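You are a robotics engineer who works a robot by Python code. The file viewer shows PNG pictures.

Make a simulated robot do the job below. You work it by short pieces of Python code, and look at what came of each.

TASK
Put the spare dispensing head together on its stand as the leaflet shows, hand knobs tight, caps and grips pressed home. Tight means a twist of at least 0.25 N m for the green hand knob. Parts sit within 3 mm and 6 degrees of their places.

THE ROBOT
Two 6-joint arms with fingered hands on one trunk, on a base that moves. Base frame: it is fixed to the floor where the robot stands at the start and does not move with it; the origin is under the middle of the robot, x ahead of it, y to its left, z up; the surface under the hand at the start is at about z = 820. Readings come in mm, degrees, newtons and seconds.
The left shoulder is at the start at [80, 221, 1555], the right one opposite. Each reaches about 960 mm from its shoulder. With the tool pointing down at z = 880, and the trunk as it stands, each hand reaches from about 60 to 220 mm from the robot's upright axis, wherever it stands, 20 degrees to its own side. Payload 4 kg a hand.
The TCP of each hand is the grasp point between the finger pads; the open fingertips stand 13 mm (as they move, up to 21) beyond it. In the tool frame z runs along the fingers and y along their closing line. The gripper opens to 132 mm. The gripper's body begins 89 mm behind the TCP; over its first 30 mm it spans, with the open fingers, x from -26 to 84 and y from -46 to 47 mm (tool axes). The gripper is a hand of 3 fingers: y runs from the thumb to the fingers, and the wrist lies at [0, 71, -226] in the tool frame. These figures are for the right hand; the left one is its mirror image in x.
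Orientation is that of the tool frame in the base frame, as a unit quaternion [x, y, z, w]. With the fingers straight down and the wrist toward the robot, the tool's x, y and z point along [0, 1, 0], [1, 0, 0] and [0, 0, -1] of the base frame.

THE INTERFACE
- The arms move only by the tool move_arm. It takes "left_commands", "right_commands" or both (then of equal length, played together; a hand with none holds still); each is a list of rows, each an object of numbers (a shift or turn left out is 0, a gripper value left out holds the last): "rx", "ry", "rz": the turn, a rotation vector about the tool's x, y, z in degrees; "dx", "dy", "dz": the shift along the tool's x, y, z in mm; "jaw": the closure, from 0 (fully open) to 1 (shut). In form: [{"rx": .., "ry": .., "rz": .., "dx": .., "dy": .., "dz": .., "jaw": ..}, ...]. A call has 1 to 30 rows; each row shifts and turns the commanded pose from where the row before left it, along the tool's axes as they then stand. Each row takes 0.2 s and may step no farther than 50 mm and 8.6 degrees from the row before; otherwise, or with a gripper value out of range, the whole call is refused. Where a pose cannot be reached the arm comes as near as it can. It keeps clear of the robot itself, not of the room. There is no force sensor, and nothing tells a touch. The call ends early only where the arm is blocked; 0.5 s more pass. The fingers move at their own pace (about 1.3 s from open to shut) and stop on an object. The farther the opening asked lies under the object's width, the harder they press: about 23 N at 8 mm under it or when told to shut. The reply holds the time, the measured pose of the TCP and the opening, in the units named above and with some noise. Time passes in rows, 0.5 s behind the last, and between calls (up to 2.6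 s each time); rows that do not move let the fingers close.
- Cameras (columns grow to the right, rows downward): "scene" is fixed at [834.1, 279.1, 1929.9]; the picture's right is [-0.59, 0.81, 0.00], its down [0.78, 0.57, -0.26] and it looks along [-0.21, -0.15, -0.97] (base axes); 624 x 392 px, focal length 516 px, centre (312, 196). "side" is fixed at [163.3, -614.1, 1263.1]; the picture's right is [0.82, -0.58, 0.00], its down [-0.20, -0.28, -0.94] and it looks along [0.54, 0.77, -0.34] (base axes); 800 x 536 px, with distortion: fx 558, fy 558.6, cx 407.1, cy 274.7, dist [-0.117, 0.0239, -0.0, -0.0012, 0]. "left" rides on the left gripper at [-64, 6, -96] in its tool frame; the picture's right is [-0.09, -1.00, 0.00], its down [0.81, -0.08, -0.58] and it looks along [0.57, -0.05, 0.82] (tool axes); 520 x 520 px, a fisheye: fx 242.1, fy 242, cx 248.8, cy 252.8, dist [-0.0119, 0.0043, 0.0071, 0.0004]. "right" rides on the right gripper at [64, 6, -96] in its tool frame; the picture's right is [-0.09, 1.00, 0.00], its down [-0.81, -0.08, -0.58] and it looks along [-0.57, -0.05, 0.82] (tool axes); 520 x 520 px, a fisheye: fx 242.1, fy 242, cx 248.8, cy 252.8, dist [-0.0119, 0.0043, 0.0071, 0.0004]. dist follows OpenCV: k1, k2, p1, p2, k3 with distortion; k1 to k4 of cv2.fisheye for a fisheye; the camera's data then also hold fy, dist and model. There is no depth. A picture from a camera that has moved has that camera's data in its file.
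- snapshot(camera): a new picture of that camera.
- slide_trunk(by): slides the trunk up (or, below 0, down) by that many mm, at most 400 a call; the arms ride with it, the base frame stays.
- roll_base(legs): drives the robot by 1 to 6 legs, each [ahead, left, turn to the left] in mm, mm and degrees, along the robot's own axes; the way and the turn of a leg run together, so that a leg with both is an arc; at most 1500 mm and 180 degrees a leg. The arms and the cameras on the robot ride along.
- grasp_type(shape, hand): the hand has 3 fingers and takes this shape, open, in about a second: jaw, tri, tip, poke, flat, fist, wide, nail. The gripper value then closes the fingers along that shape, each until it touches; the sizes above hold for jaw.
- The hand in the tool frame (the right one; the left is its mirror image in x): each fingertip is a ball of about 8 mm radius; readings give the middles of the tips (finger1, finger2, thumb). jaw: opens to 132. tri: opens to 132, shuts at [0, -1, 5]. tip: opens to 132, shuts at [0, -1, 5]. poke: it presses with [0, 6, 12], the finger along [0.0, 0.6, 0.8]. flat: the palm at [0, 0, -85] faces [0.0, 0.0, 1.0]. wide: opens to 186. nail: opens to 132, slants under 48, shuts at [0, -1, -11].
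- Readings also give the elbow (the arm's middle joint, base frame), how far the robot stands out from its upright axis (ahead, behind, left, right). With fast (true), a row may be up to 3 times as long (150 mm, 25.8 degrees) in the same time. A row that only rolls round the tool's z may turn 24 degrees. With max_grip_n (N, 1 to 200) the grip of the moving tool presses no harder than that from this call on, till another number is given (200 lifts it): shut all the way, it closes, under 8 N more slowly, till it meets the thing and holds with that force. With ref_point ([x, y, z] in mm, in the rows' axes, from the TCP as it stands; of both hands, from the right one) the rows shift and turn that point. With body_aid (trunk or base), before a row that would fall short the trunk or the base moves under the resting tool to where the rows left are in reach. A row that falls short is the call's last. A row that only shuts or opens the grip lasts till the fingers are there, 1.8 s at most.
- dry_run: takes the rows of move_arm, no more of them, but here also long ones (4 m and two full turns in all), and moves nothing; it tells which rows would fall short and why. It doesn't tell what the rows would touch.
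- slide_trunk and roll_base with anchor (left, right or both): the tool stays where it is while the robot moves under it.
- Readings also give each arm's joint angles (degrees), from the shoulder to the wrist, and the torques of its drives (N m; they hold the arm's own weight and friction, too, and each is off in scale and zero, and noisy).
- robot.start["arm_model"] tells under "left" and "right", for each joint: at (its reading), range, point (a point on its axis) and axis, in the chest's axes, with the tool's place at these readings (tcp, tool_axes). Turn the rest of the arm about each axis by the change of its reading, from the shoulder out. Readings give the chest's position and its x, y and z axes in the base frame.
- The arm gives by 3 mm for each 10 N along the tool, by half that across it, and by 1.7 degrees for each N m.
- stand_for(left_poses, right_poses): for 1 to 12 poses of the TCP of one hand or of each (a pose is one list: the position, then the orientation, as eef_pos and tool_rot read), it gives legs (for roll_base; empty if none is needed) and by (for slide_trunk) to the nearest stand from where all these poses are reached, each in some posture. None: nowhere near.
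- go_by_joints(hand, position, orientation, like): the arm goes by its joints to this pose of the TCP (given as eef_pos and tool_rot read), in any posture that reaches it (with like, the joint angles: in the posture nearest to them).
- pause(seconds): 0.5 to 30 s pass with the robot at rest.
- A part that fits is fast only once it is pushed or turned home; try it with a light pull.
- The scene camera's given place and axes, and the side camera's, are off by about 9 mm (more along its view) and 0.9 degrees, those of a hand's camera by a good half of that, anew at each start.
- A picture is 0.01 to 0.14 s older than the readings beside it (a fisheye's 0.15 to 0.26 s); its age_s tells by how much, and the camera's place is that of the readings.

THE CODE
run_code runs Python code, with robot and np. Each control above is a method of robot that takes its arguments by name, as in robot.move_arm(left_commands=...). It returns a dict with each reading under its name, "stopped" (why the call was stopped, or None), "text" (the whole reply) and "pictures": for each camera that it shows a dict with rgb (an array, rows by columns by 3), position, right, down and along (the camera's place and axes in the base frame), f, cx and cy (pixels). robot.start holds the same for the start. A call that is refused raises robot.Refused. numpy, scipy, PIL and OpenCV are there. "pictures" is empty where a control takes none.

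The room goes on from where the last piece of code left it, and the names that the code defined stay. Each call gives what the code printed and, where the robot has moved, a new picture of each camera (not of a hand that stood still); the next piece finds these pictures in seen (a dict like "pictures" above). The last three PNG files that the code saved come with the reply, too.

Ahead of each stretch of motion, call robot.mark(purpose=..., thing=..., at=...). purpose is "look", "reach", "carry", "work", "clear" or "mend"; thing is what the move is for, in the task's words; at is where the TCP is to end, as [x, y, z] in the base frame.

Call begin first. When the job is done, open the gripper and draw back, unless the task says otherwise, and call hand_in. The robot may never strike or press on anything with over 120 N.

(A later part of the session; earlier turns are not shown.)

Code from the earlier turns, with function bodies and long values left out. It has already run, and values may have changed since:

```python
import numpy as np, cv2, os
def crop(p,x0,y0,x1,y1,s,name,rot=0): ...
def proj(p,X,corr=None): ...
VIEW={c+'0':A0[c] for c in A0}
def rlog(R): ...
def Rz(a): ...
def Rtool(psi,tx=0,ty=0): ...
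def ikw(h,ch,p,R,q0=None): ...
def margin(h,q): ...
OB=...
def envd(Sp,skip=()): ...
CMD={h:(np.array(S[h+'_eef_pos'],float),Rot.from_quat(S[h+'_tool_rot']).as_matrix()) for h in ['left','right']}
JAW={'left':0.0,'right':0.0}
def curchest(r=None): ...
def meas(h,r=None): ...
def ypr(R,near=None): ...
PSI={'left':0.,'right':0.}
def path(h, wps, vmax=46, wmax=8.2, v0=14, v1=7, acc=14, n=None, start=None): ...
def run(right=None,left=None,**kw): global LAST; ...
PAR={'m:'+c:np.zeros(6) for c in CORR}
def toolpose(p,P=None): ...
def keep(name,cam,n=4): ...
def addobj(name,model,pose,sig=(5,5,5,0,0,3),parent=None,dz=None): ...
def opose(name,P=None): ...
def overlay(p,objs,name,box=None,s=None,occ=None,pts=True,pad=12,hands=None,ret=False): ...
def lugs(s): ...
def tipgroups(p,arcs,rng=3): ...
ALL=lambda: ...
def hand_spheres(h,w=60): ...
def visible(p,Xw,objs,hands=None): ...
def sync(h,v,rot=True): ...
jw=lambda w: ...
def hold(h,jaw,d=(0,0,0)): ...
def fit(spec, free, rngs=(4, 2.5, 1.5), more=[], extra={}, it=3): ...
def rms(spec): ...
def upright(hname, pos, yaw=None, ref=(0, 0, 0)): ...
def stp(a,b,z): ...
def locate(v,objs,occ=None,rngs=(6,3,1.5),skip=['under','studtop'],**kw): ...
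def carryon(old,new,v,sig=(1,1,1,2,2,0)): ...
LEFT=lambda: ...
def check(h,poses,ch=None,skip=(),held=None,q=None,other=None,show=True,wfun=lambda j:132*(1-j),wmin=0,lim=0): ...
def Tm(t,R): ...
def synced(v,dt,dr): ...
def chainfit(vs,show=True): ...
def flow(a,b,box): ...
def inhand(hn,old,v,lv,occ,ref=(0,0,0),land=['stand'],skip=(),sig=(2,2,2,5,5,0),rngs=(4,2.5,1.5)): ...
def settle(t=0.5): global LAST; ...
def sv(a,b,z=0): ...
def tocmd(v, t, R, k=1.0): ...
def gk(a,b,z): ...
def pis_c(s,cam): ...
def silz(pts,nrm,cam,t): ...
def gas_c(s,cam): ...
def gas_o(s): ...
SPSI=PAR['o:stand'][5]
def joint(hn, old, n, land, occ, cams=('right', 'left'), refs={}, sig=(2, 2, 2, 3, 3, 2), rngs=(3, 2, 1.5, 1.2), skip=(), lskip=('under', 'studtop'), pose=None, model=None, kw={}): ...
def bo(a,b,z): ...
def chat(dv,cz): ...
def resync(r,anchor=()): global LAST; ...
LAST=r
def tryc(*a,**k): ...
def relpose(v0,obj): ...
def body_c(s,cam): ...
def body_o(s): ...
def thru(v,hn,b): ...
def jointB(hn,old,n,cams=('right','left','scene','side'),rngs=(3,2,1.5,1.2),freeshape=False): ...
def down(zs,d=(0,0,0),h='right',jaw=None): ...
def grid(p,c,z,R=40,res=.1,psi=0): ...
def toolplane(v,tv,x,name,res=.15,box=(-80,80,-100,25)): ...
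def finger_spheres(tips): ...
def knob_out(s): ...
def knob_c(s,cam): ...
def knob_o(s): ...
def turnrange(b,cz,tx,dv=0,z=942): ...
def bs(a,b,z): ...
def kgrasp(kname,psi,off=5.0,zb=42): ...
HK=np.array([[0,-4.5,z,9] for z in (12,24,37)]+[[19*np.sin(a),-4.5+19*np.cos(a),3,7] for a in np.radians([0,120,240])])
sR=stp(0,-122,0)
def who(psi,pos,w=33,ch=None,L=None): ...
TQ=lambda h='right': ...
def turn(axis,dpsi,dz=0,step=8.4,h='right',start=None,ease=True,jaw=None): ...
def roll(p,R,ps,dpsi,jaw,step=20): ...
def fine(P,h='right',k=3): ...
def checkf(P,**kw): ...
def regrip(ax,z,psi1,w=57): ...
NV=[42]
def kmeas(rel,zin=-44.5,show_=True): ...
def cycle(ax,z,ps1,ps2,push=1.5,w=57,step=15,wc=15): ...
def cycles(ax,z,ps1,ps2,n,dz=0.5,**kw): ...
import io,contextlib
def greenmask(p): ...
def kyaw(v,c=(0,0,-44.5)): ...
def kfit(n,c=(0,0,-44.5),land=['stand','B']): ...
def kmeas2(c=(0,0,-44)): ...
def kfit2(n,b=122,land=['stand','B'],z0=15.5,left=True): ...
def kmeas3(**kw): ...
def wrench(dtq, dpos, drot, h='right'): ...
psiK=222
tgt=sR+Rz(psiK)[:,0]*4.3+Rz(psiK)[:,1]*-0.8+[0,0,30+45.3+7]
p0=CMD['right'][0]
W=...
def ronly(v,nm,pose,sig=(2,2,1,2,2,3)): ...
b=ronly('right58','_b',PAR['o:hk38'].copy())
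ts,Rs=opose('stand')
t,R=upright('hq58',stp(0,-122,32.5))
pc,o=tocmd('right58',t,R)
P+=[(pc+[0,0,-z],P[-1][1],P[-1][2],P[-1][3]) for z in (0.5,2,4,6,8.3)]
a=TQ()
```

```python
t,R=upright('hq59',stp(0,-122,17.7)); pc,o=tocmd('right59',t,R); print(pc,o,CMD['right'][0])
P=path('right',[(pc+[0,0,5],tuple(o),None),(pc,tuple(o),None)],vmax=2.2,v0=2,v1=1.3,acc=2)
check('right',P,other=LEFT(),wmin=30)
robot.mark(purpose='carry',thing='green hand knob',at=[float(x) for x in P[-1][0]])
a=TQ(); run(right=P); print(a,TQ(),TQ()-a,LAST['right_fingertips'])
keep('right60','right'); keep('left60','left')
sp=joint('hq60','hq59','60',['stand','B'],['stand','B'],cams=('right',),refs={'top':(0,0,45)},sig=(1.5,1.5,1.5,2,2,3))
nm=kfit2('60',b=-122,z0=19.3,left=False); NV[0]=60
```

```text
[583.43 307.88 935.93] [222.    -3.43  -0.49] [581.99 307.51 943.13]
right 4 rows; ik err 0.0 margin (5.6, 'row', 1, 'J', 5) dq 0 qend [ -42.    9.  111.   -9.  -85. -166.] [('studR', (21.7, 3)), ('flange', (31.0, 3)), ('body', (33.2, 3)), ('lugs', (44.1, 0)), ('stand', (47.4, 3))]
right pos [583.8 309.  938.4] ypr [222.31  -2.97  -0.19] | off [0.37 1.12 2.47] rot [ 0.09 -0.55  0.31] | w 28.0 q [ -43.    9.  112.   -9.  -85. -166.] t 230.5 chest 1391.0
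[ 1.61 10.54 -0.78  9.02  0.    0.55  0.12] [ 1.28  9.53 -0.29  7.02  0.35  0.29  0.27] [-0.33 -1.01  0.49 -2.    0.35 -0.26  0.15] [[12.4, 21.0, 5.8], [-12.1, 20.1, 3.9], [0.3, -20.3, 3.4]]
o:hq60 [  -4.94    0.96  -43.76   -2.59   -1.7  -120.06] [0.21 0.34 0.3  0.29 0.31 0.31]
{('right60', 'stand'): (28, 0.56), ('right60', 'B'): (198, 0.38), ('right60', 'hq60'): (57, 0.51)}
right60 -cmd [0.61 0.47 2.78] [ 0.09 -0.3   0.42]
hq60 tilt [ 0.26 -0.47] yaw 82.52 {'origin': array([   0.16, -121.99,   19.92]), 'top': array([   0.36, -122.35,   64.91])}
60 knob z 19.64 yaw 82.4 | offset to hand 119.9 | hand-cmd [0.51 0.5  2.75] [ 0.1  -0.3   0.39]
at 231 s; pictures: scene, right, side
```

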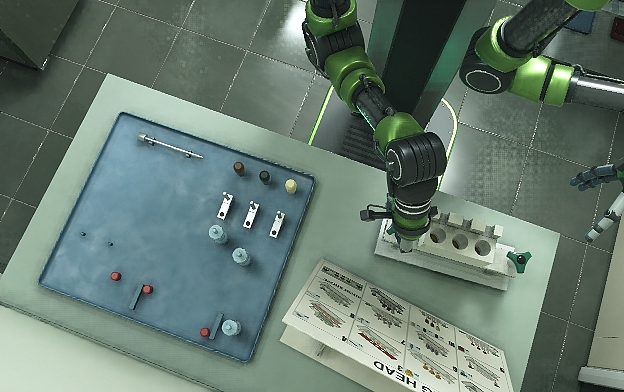

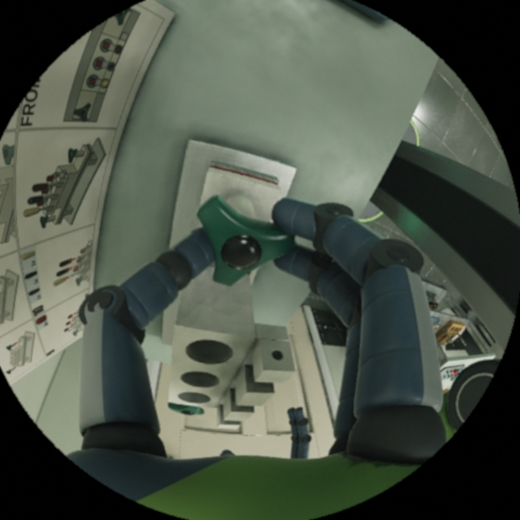

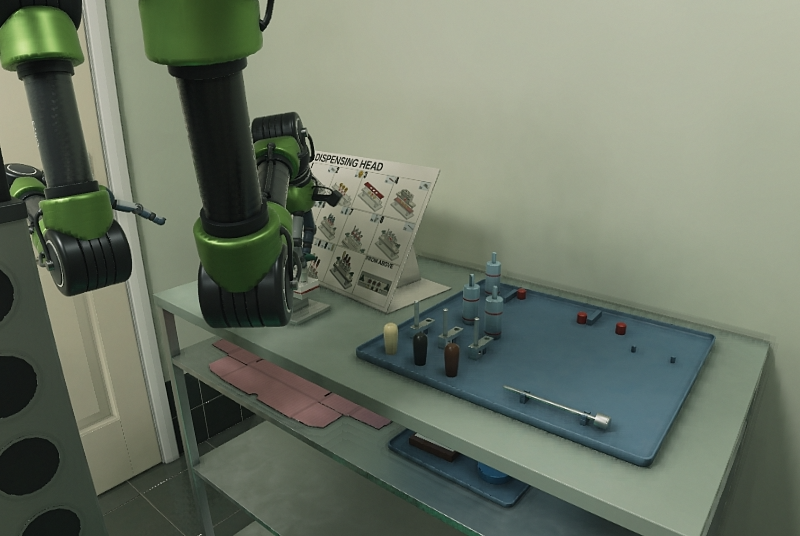

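```python
AXR=sR-[0.5,0.5,0]
P=turn(AXR,-65,0.3)
check('right',P,other=LEFT(),wmin=30)
robot.mark(purpose='work',thing='green hand knob',at=[float(x) for x in P[-1][0]])
a=TQ(); run(right=P); print(TQ(),LAST['right_fingertips'])
NV[0]+=1; n=str(NV[0]); keep('right'+n,'right'); nm=kfit2(n,b=-122,z0=19.3,left=False)
overlay(VIEW['right'+n],[nm],'/tmp/b.png',box=(170,170,320,310),s=5)
def thumbpose(az,r,psi,w,z,ax=None):
    ax=AXR if ax is None else ax
    tp=np.r_[ax[:2],0]+Rz(az)[:,0]*r; p=tp+Rz(psi)[:,0]*(w/2+8.5); p[2]=z
    return (p,Rtool(psi),jw(w),psi)
h0=(PAR['o:'+nm][5]+SPSI+60)%120+240; print('hollow at',h0)
ps=PSI['right']
T=hold('right',jw(50))
for k,(az,r,w) in enumerate([(h0,33,57),(h0+3,38,66),(h0+6,41,80),(h0+6,40,95),(h0+4,36,110),(h0,30,115),(h0-12,26,115)]):
    T.append(thumbpose(az,r,min(200,ps+7.8*(k+1)),w,937.3))
OB['kR']=('c',sR.copy(),9,890,945); OB.pop('studR',None)
tryc('right',T,other=LEFT(),wmin=50)
for p in T: print(p[0].round(1),round(p[3]))
```

```text
right 9 rows; ik err 0.0 margin (5.8, 'row', 8, 'J', 4) dq 8 qend [ -48.   16.  102.  -39. -109. -110.] [('lugs', (5.4, 8)), ('body', (9.9, 8)), ('studR', (21.8, 0)), ('flange', (31.0, 0)), ('stand', (47.4, 0))]
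right pos [584.8 311.4 937.6] ypr [157.63  -3.31  -0.83] | off [1.05 0.81 1.37] rot [ 0.27 -0.25  0.62] | w 27.9 q [ -48.   15.  103.  -39. -109. -110.] t 232.8 chest 1390.9
[ 0.14 11.66 -0.26  7.2  -0.18  0.15  0.4 ] [[12.4, 21.0, 5.8], [-12.1, 20.1, 3.9], [-0.2, -20.9, 2.3]]
61 knob z 18.96 yaw 18.5 | offset to hand 0.2 | hand-cmd [0.57 0.32 1.39] [ 0.43 -0.3   1.12]
/tmp/b.png right61 box [170, 170, 320, 310] s 5
hollow at 338.33803286866714
right 8 rows; ik err 0.0 margin (5.8, 'row', 0, 'J', 4) dq 6 qend [ -49.    2.  119.  -26.  -90. -143.] [('lugs', (0.8, 0)), ('body', (4.4, 0)), ('kR', (8.2, 7)), ('flange', (30.9, 0)), ('stand', (47.1, 0))]
[583.8 310.6 936.2] 157
[580.7 306.5 937.3] 165
[580.6 302.2 937.3] 173
[576.7 297.6 937.3] 180
[568.8 290.2 937.3] 188
[559.  280.6 937.3] 196
[551.6 275.3 937.3] 200
[545.3 272.  937.3] 200
at 233 s; pictures: scene, right, side, b.png
```

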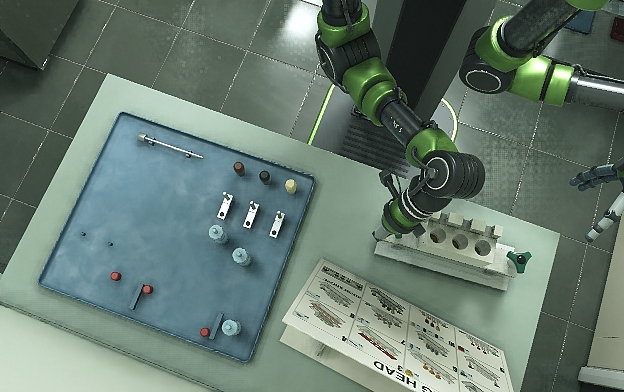

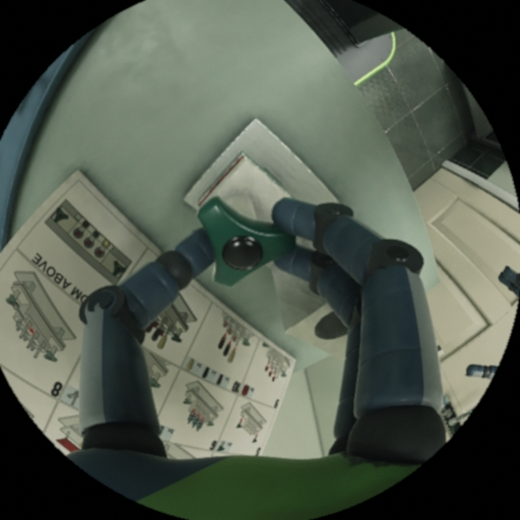

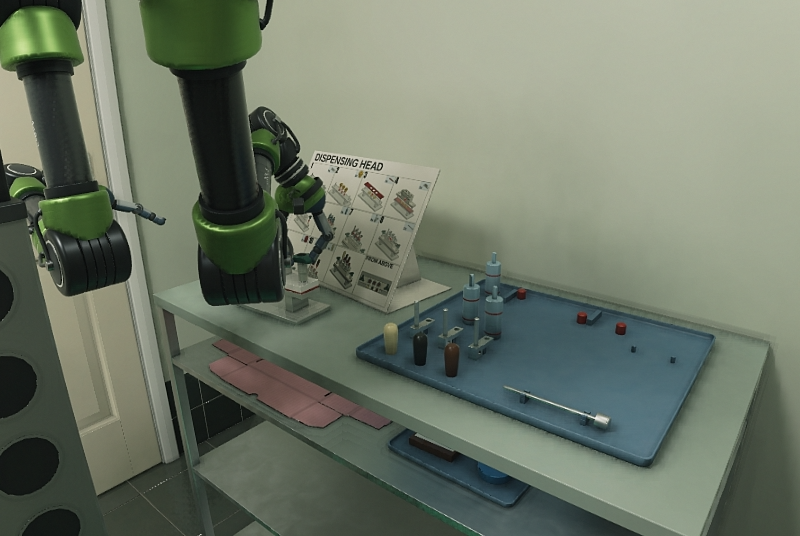

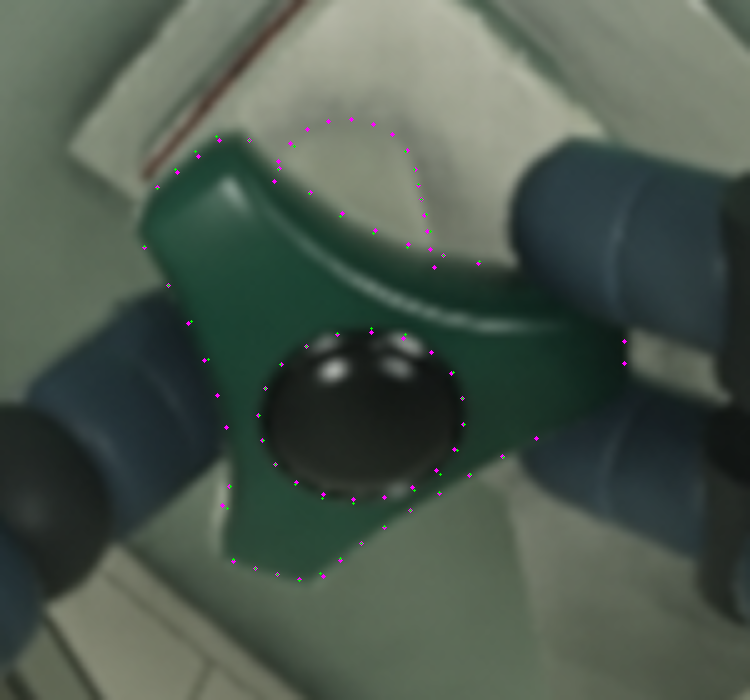

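```python
T=hold('right',jw(43))
for k,(az,r,w) in enumerate([(h0,32,52),(h0+3,38,62),(h0+6,41,78),(h0+6,40,95),(h0+4,36,110),(h0,30,115),(h0-14,26,115)]):
    T.append(thumbpose(az,r,min(200,ps+7.8*(k+1)),w,937.3))
az=h0-14; zc=937.3
def crank(az,n,step,z,dz=1.3,r=25.3,ease=True):
    w_=np.ones(n); 
    if ease: w_[-1]=0.5
    A=np.cumsum(w_)*step
    return [thumbpose(az-a,r,200,115,z-dz*a/360) for a in A],az-A[-1],z-dz*A[-1]/360
C,az,zc=crank(az,18,21,zc)
check('right',T+C,other=LEFT(),wmin=43)
robot.mark(purpose='work',thing='green hand knob',at=[float(x) for x in C[-1][0]])
run(right=T+C); print(TQ(),LAST['right_fingertips'],az)
NV[0]+=1; n=str(NV[0]); keep('right'+n,'right')
crop(VIEW['right'+n],0,0,520,520,2,'/tmp/b.png');
```

```text
right 26 rows; ik err 0.0 margin (5.8, 'row', 0, 'J', 4) dq 6 qend [ -49.    1.  120.  -27.  -90. -143.] [('lugs', (2.3, 0)), ('body', (6.2, 0)), ('kR', (6.9, 21)), ('flange', (31.0, 0)), ('stand', (47.3, 0))]
right pos [544.5 268.9 934.1] ypr [200.36   0.19  -0.13] | off [ 2.34 -0.2  -1.87] rot [ 0.19 -0.13  0.36] | w 114.9 q [ -50.    1.  120.  -27.  -90. -143.] t 239.1 chest 1390.8
[ 0.79  6.98 -0.65  8.55 -0.12 -0.07  0.18] [[12.6, 64.5, 6.3], [-11.6, 65.2, 4.9], [0.2, -66.4, 3.7]] -43.16196713133286
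at 239 s; pictures: scene, right, side, b.png
```

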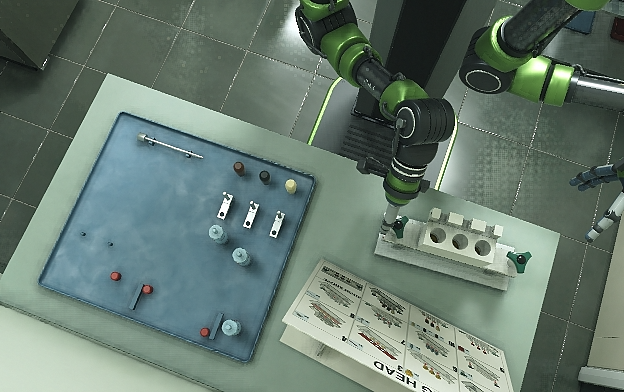

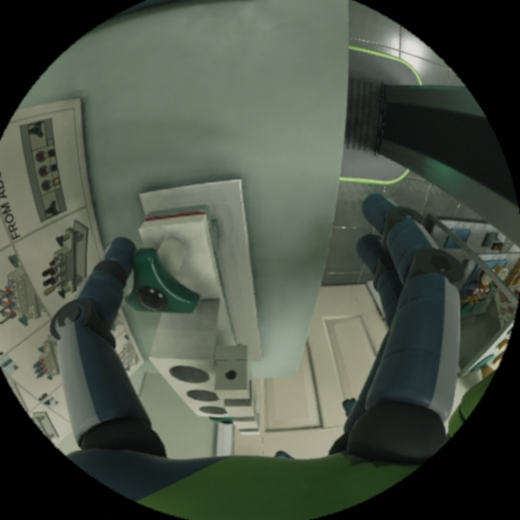

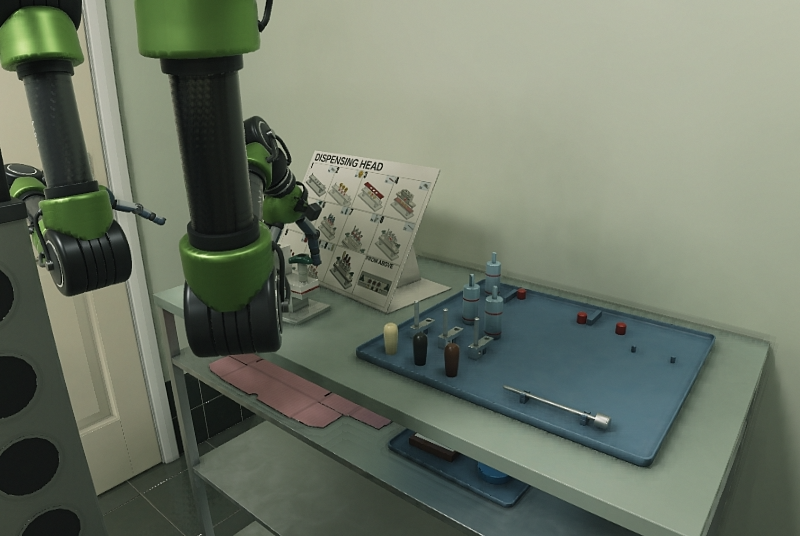

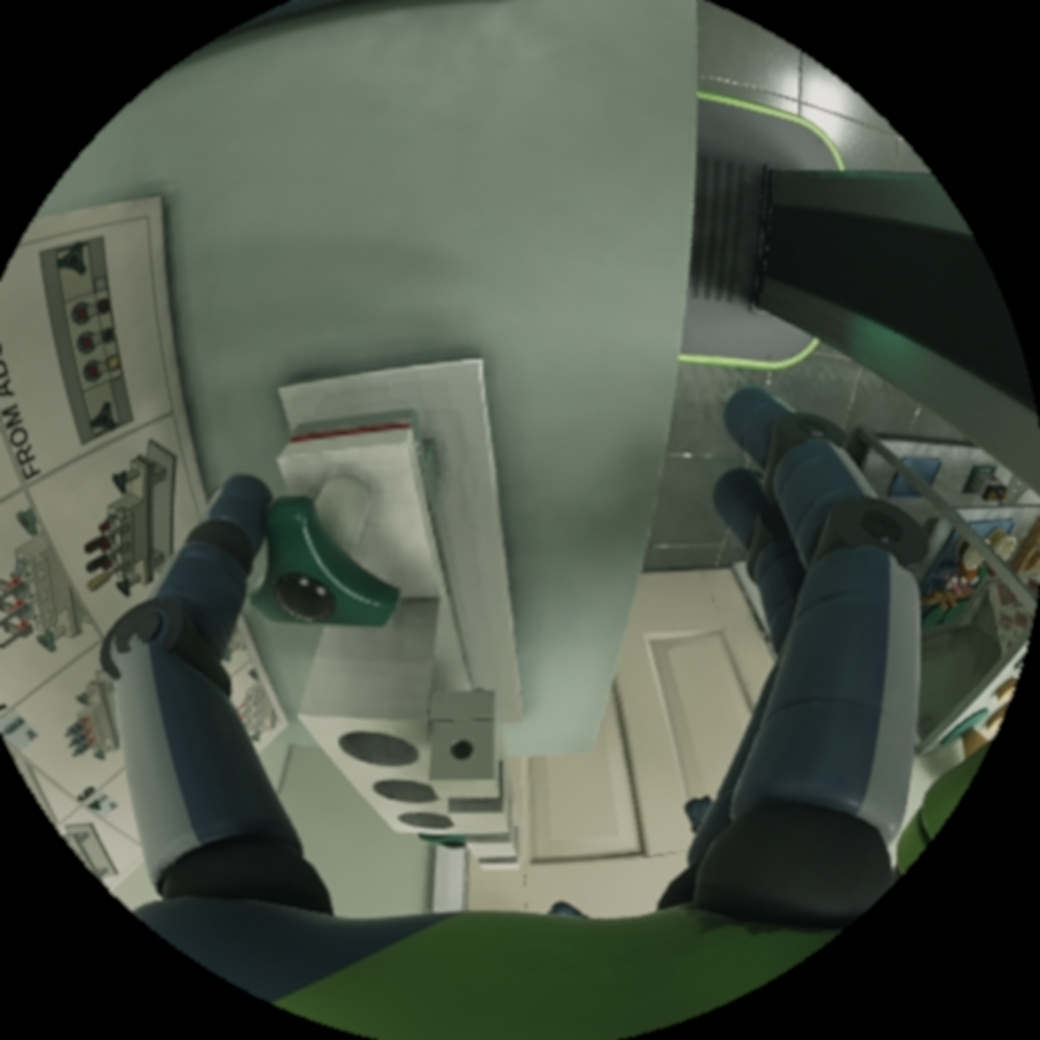

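```python
def kyaw2(v,b,z0):
    p=VIEW[v]; M=cv2.GaussianBlur(greenmask(p).astype(np.float32),(0,0),1); best=[]
    for y in np.arange(0,120,1.):
        addobj('_t','knob',[0,b,z0,0,0,y],(1,)*6,'stand'); t,R=opose('_t')
        pts=np.array([[r*np.cos(a)-s*np.sin(a),r*np.sin(a)+s*np.cos(a),43.] for a in np.radians([0,120,240]) for r in (17,20,23) for s in (-5,-2.5,0,2.5,5)])
        uv=proj(p,pts@R.T+t).round().astype(int); best.append((M[uv[:,1],uv[:,0]].mean(),y))
    b_=np.array(best); w=b_[:,0]>=b_[:,0].max()-0.04; return np.degrees(np.angle(np.exp(1j*np.radians(b_[w,1]*3)).mean()))/3%120
def kfit3(n,b=-122,z0=17,land=['stand','B']):
    v='right'+n
    with contextlib.redirect_stdout(io.StringIO()): locate(v,land,rngs=(5,3,2))
    y=kyaw2(v,b,z0); nm='K'+n; addobj(nm,'knob',[0,b,z0,0,0,y],(.15,.15,2,.15,.15,10),'stand'); occ=land+[nm]
    sp=[(v,o,dict(occ=occ,hands=[VIEW[v]],skip=('under','studtop'))) for o in occ]
    G,sd_=fit(sp,['v:'+v,'o:'+nm],(4,3,2,1.5,1.2),extra={'v:'+v:(np.zeros(6),np.array([1.5,1.5,1.5,.2,.2,.3]))}); t,R=toolpose(VIEW[v]); a=PAR['o:'+nm]; ps=ypr(R,PSI['right'])[0]
    print(n,'knob z %.2f lobe az %.1f | offset to hand %.1f | hand-cmd'%(a[2],(a[5]+SPSI)%120,(a[5]+SPSI-ps)%120),t-VIEW[v]['cmd'][0],np.degrees(rlog(R@VIEW[v]['cmd'][1].T)))
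    th=t+R@VIEW[v]['tips'][2]-opose(nm)[0]; print('thumb r %.1f az %.1f z %.1f'%(np.hypot(*th[:2]),np.degrees(np.arctan2(th[1],th[0])),th[2]))
    overlay(VIEW[v],[nm],'/tmp/b.png',s=6,pad=30); return nm
kfit3('61',z0=19.3); kfit3(n,z0=18)
```

```text
61 knob z 18.96 lobe az 38.3 | offset to hand 0.2 | hand-cmd [0.56 0.32 1.39] [ 0.43 -0.3   1.11]
thumb r 18.5 az -19.2 z 40.3
/tmp/b.png right61 box [168, 163, 324, 315] s 6
62 knob z 18.00 lobe az 45.6 | offset to hand 85.3 | hand-cmd [ 1.73  0.69 -1.08] [ 0.17 -0.03  0.28]
thumb r 26.1 az -39.9 z 38.5
/tmp/b.png right62 box [95, 206, 227, 343] s 6
at 239 s; pictures: b.png
```

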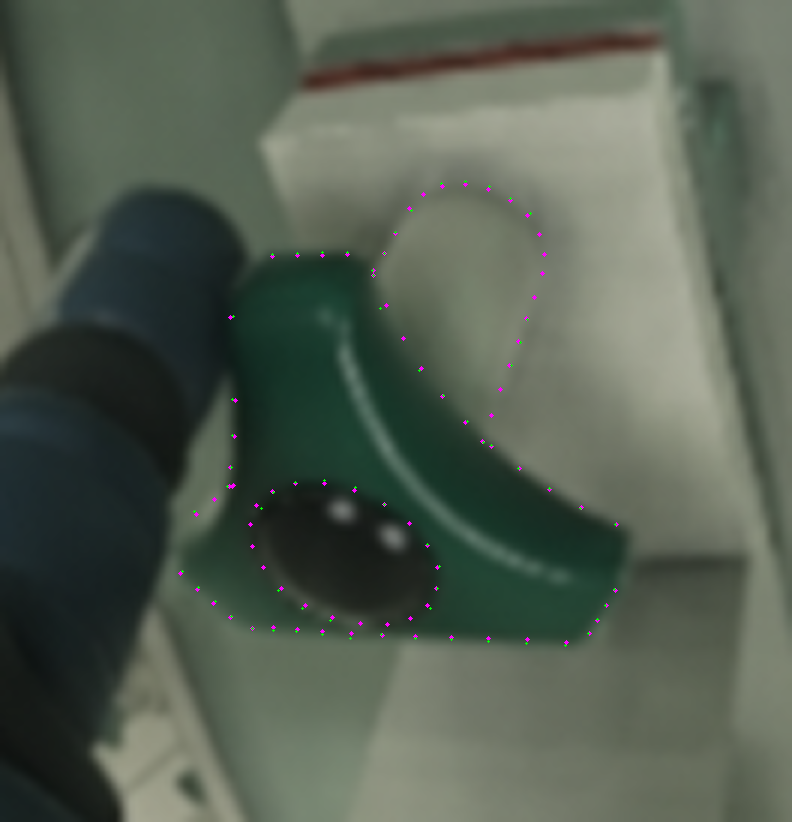

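```python
AXR=sR-[1.0,0.5,0]
C,az,zc=crank(az,30,22.4,zc+0.3)
check('right',C,other=LEFT(),wmin=43)
robot.mark(purpose='work',thing='green hand knob',at=[float(x) for x in C[-1][0]])
run(right=C); print(TQ(),LAST['right_fingertips'],az)
NV[0]+=1; n=str(NV[0]); keep('right'+n,'right'); kfit3(n,z0=16)
```

```text
right 30 rows; ik err 0.0 margin (21.7, 'row', 5, 'J', 4) dq 2 qend [ -50.    4.  116.  -27.  -90. -142.] [('kR', (6.5, 12)), ('body', (20.1, 8)), ('lugs', (23.8, 23)), ('flange', (30.3, 29)), ('stand', (46.7, 29))]
right pos [546.8 293.5 932.6] ypr [200.52   0.09  -0.07] | off [-0.72  0.1  -1.29] rot [ 0.09 -0.07  0.52] | w 114.3 q [ -50.    4.  116.  -27.  -90. -142.] t 245.8 chest 1390.8
[ 1.69  9.01 -0.32  8.34 -0.55 -0.17  0.06] [[12.6, 64.5, 6.3], [-11.6, 65.2, 4.9], [0.1, -69.3, 3.0]] -703.9619671313328
63 knob z 16.17 lobe az 104.0 | offset to hand 23.4 | hand-cmd [ 0.31  0.59 -1.05] [0.2  0.   0.61]
thumb r 28.0 az 18.8 z 38.9
/tmp/b.png right63 box [86, 175, 238, 325] s 6
at 246 s; pictures: scene, right, side, b.png
```

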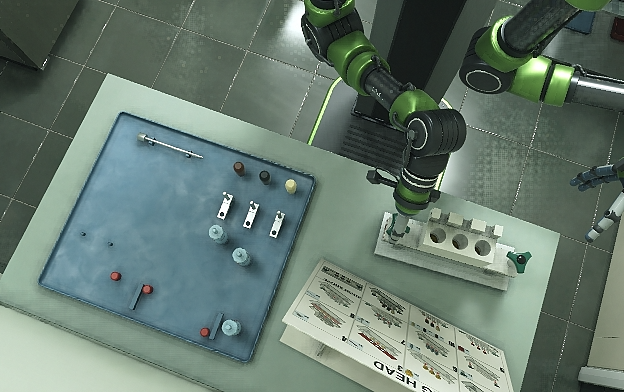

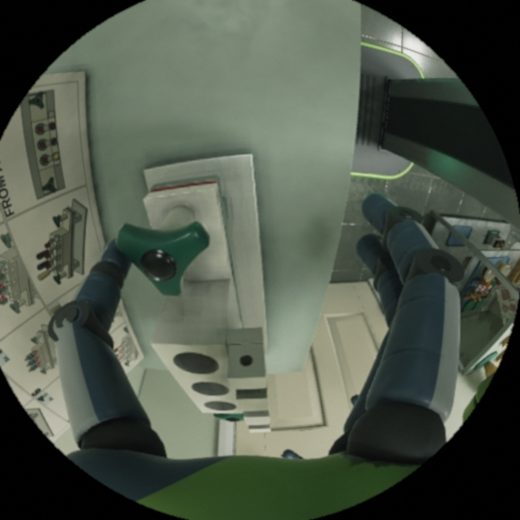

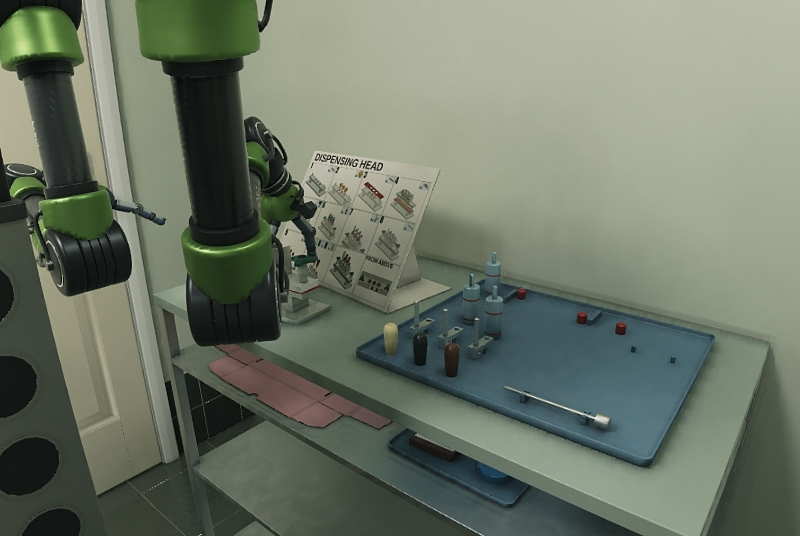

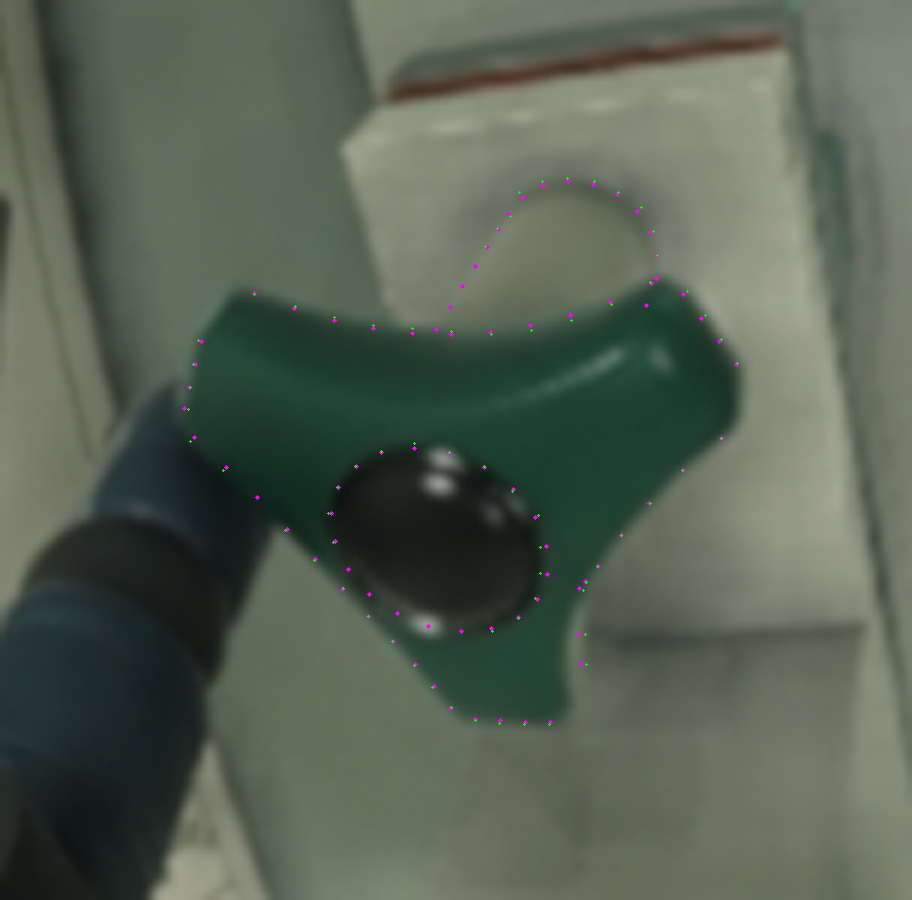

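```python
C,az2,zc2=crank(az,7,18.5,zc+0.3,r=24.5)
AXR=sR-[0.5,0.5,0]
zg=874.82+15.6+44.5
T=[thumbpose(az2+a,r,ps_,w,zg) for a,r,ps_,w in [(8,31,201,113),(28,37,204,106),(56,39,208,96),(86,39,212,84),(114,38.5,217,72),(136,37.5,221,62)]]
T+=[(np.r_[AXR[:2],zg],Rtool(223),jw(57),223)]
T+=[(T[-1][0],T[-1][1],jw(5),223)]
check('right',(C+T)[:-1],other=LEFT(),wmin=43)
OB['_k']=('c',sR.copy(),25.3,928,938); tryc('right',T[1:-1],other=LEFT(),wmin=43,q=None); OB.pop('_k')
robot.mark(purpose='work',thing='green hand knob',at=[float(x) for x in T[-1][0]])
run(right=C+T,max_grip_n=200); print(TQ(),LAST['right_fingertips'])
NV[0]+=1; n=str(NV[0]); keep('right'+n,'right'); kfit3(n,z0=15.7)
```

```text
right 14 rows; ik err 0.0 margin (5.0, 'row', 13, 'J', 5) dq 6 qend [ -43.    7.  113.   -9.  -81. -167.] [('kR', (5.9, 0)), ('flange', (30.4, 1)), ('body', (31.3, 13)), ('stand', (46.6, 6)), ('lugs', (50.2, 13))]
right 6 rows; ik err 0.0 margin (5.0, 'row', 5, 'J', 5) dq 6 qend [ -43.    7.  113.   -9.  -81. -167.] [('_k', (2.3, 5)), ('kR', (18.6, 5)), ('body', (31.3, 5)), ('flange', (32.3, 5)), ('stand', (48.4, 2))]
right pos [584.9 310.3 932.1] ypr [223.59   0.03   0.36] | off [-0.82  1.32 -2.82] rot [-0.24 -0.27  0.59] | w 30.7 q [ -43.    7.  113.  -10.  -81. -167.] t 250.3 chest 1390.8
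[ 2.34 10.95 -0.34 10.31 -0.46  0.31  0.05] [[12.0, 28.7, 4.7], [-12.5, 17.0, 3.7], [0.5, -22.1, 3.9]]
64 knob z 16.00 lobe az 0.9 | offset to hand 17.5 | hand-cmd [-0.53  0.6  -1.96] [-0.17 -0.12  0.41]
thumb r 21.3 az 44.6 z 38.2
/tmp/b.png right64 box [164, 164, 327, 318] s 6
at 250 s; pictures: scene, right, side, b.png
```

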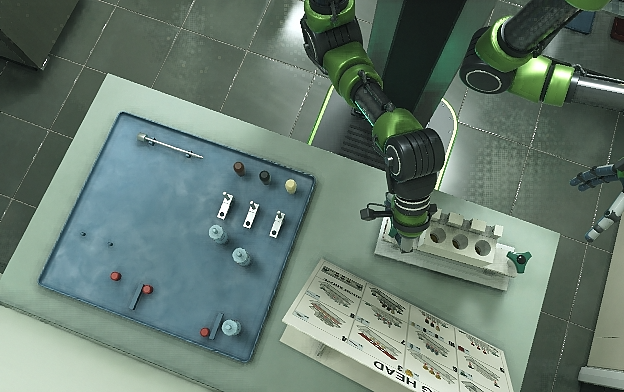

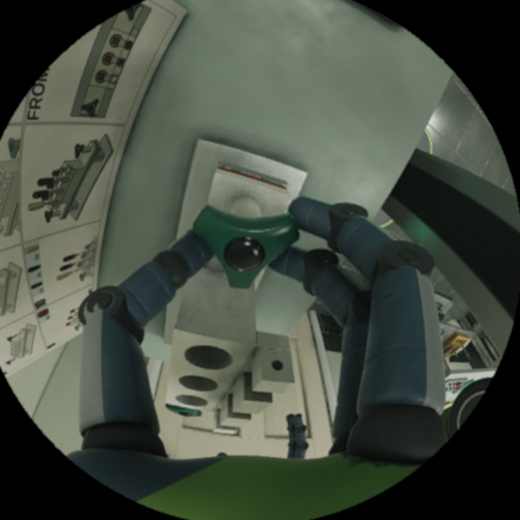

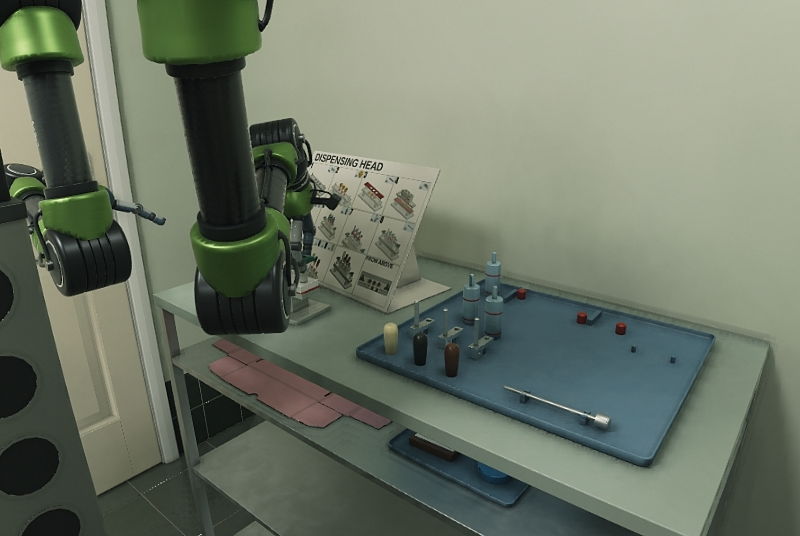

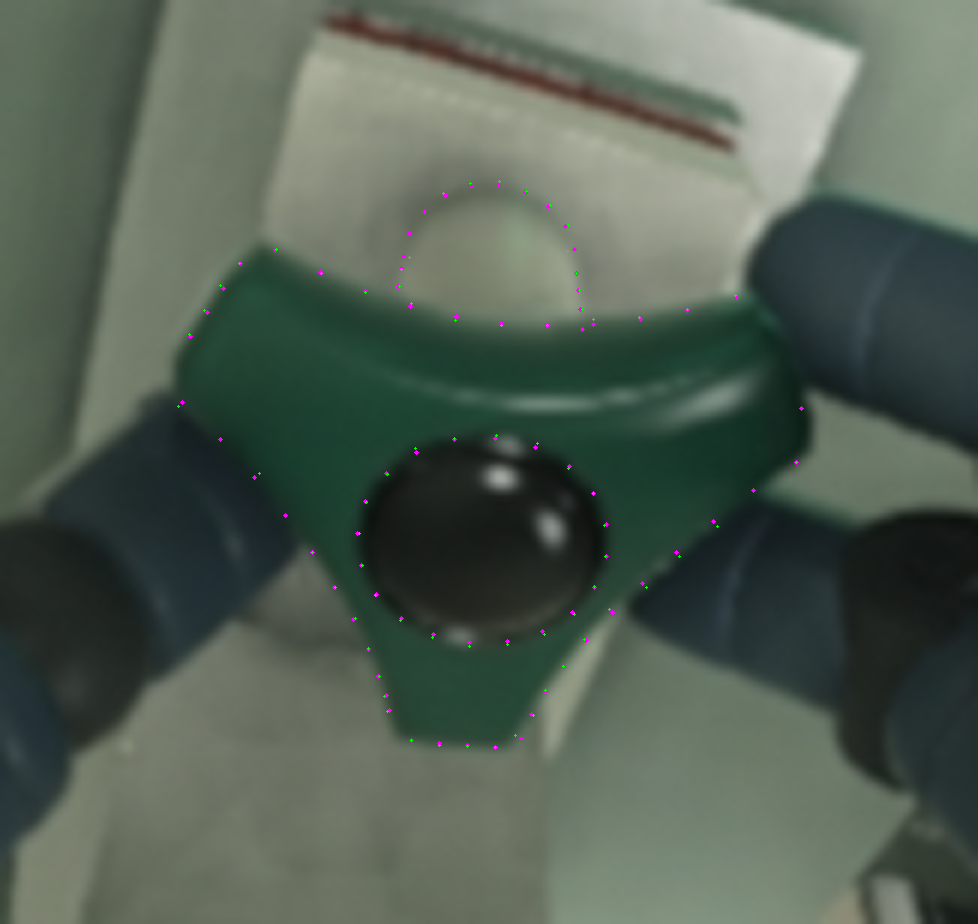

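```python
p,R=CMD['right']; P=roll(p,R,PSI['right'],-60,JAW['right'],9)
check('right',P,other=LEFT(),wmin=40,skip=('kR',))
robot.mark(purpose='work',thing='green hand knob',at=[float(x) for x in p])
run(right=P); print(TQ(),LAST['right_fingertips'])
NV[0]+=1; n=str(NV[0]); keep('right'+n,'right'); kfit3(n,z0=15.7)
```

```text
right 8 rows; ik err 0.0 margin (9.7, 'row', 0, 'J', 5) dq 8 qend [ -49.   14.  103.  -41. -105. -114.] [('lugs', (5.7, 7)), ('body', (10.8, 7)), ('flange', (31.3, 4)), ('stand', (47.7, 4)), ('table', (97.7, 0))]
right pos [585.4 310.4 932.5] ypr [163.99  -0.02  -0.16] | off [-0.32  1.42 -2.42] rot [ 0.16 -0.02  0.99] | w 30.5 q [ -49.   14.  104.  -41. -105. -115.] t 252.4 chest 1390.8
[ 2.38 13.24 -0.58  9.01 -1.16 -0.52  0.27] [[12.0, 28.7, 4.7], [-12.0, 16.0, 4.3], [0.5, -22.1, 3.9]]
65 knob z 15.65 lobe az 64.3 | offset to hand 19.9 | hand-cmd [ 0.78  1.69 -2.22] [ 0.26 -0.08  1.41]
thumb r 22.1 az -13.5 z 38.3
/tmp/b.png right65 box [165, 163, 328, 317] s 6
at 252 s; pictures: scene, right, side, b.png
```

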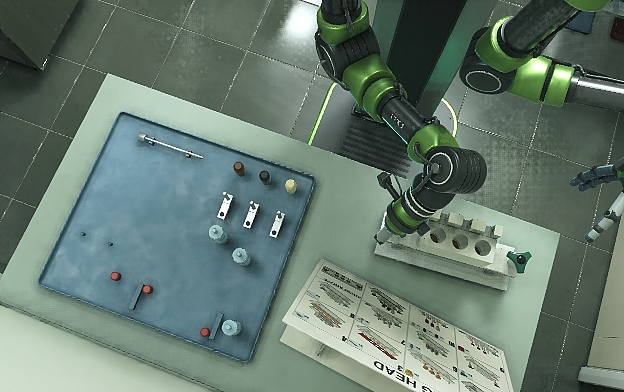

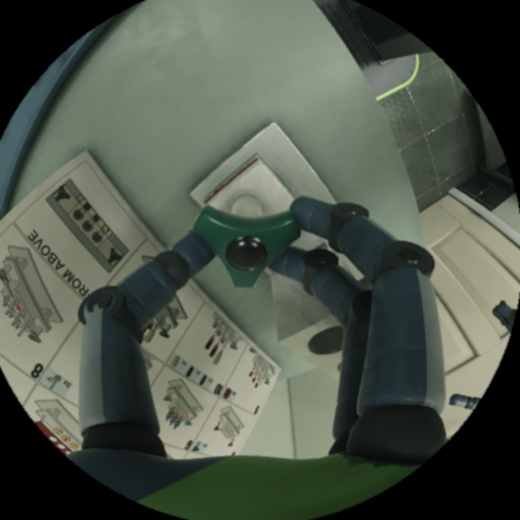

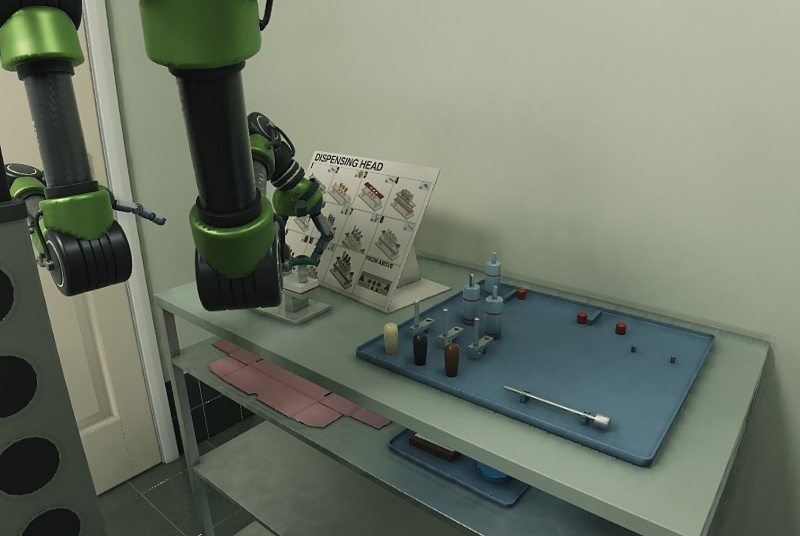

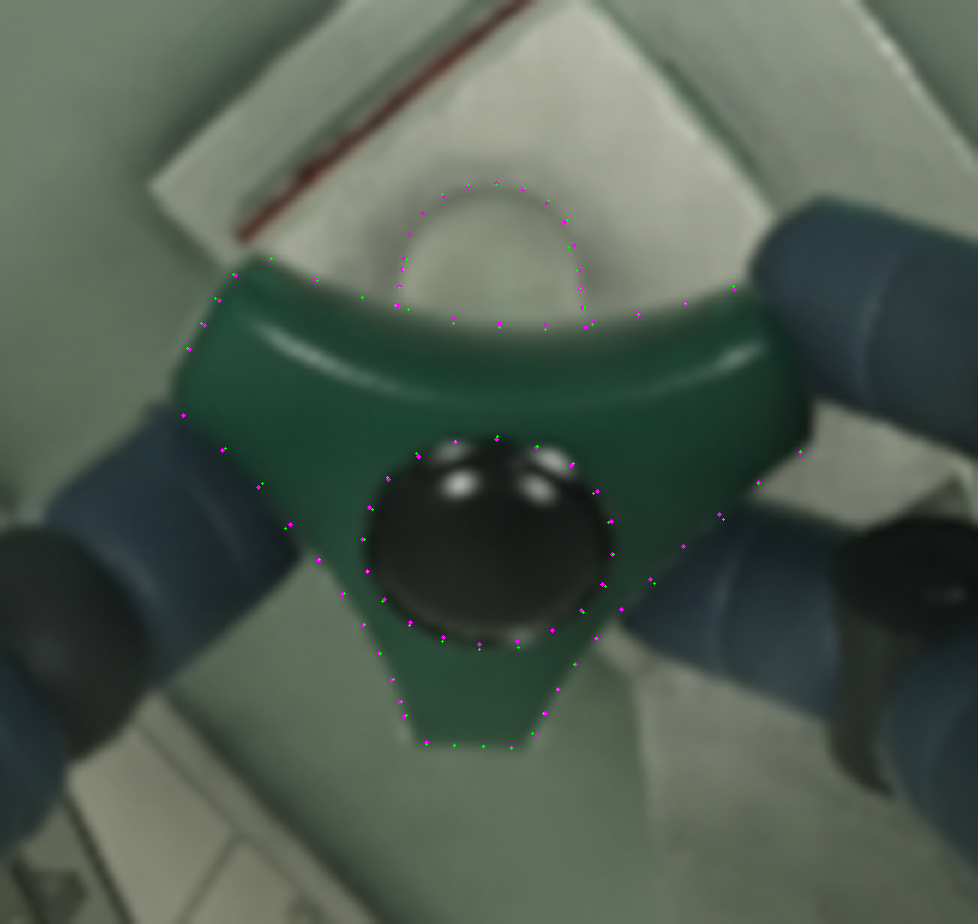

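```python
def fclear(tips,p,R,keys=('lugs','body')):
    F=finger_spheres(tips); Sp=np.c_[F[:,:3]@R.T+p,F[:,3]]; d=envd(Sp); return {k:round(float(d[k]),1) for k in keys}
pa=toolpose(VIEW['right65'])[0]
for ps_ in (163,158,153,150):
    for tx in (0,3):
        q,e=ikw('right',curchest(),pa,Rtool(ps_,tx))
        print(ps_,tx,fclear([[12,27,5],[-12,22,5],[0,-20,4]],pa,Rtool(ps_,tx)),fclear([[12,31,5],[-12,31,5],[0,-31,4]],pa,Rtool(ps_,tx)),fclear([[12,36.5,5],[-12,36.5,5],[0,-36,4]],pa,Rtool(ps_,tx)),margin('right',q).min().round(1))
```

```text
163 0 {'lugs': 6.2, 'body': 11.3} {'lugs': 2.9, 'body': 7.8} {'lugs': 1.2, 'body': 6.8} 10.1
163 3 {'lugs': 4.1, 'body': 10.4} {'lugs': 1.4, 'body': 7.1} {'lugs': -0.1, 'body': 6.6} 10.8
158 0 {'lugs': 3.8, 'body': 9.4} {'lugs': 0.2, 'body': 4.7} {'lugs': -1.8, 'body': 2.8} 7.3
158 3 {'lugs': 1.6, 'body': 8.3} {'lugs': -1.2, 'body': 3.7} {'lugs': -3.2, 'body': 2.1} 7.9
153 0 {'lugs': 2.4, 'body': 7.8} {'lugs': -2.3, 'body': 2.5} {'lugs': -4.4, 'body': -0.7} 4.5
153 3 {'lugs': -0.4, 'body': 6.6} {'lugs': -3.8, 'body': 1.2} {'lugs': -6.0, 'body': -1.9} 4.9
150 0 {'lugs': 2.3, 'body': 6.9} {'lugs': -3.0, 'body': 1.4} {'lugs': -5.7, 'body': -2.0} 2.9
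150 3 {'lugs': -0.9, 'body': 5.7} {'lugs': -5.0, 'body': -0.0} {'lugs': -7.4, 'body': -3.6} 3.2
at 252 s; pictures: none, as the robot has not moved
```

```python
p,R=CMD['right']; ps=PSI['right']
robot.mark(purpose='work',thing='green hand knob',at=[float(x) for x in p])
a=TQ(); r0=meas('right'); run(right=hold('right',jw(48))); r1=meas('right'); print(TQ()-a,np.degrees(rlog(r0[1]@r1[1].T)),r0[0]-r1[0])
NV[0]+=1; n=str(NV[0]); keep('right'+n,'right'); kfit3(n,z0=15.7)
P=roll(p,R,ps,60,jw(57),20); P[0]=(P[0][0],P[0][1],jw(52),P[0][3]); P+=[(P[-1][0],P[-1][1],jw(5),P[-1][3])]
P+=roll(P[-1][0],P[-1][1],P[-1][3],-45,jw(5),8)
run(right=P); print(TQ(),LAST['right_fingertips'])
NV[0]+=1; n=str(NV[0]); keep('right'+n,'right'); kfit3(n,z0=15.7)
```

```text
right pos [585.4 310.2 933.3] ypr [163.17  -0.02  -0.16] | off [-0.32  1.22 -1.62] rot [ 0.16 -0.02  0.17] | w 49.0 q [ -50.   14.  103.  -41. -105. -114.] t 253.9 chest 1390.8
[-0.65 -0.73  0.33 -0.2   0.76  0.75 -0.03] [-0.   -0.    0.82] [ 0.   0.2 -0.8]
66 knob z 15.66 lobe az 64.7 | offset to hand 21.5 | hand-cmd [ 0.83  1.36 -1.58] [0.28 0.01 0.17]
thumb r 34.2 az -15.9 z 39.2
/tmp/b.png right66 box [165, 163, 327, 317] s 6
right pos [585.4 307.4 930.9] ypr [179.27   0.17   0.48] | off [-0.32 -1.58 -4.02] rot [-0.49 -0.15  1.27] | w 29.4 q [ -49.   11.  107.  -36.  -97. -127.] t 257.4 chest 1390.3
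[ 0.6  17.37 -0.61 11.71 -0.38  1.57  1.33] [[12.6, 10.9, 2.0], [-12.1, 28.1, 6.4], [-0.3, -20.0, 3.3]]
67 knob z 15.69 lobe az 53.1 | offset to hand 112.9 | hand-cmd [-0.18 -2.53 -4.01] [-0.26 -0.3   2.2 ]
thumb r 19.5 az -7.7 z 37.2
/tmp/b.png right67 box [176, 172, 330, 323] s 6
at 257 s; pictures: scene, right, side, b.png
```

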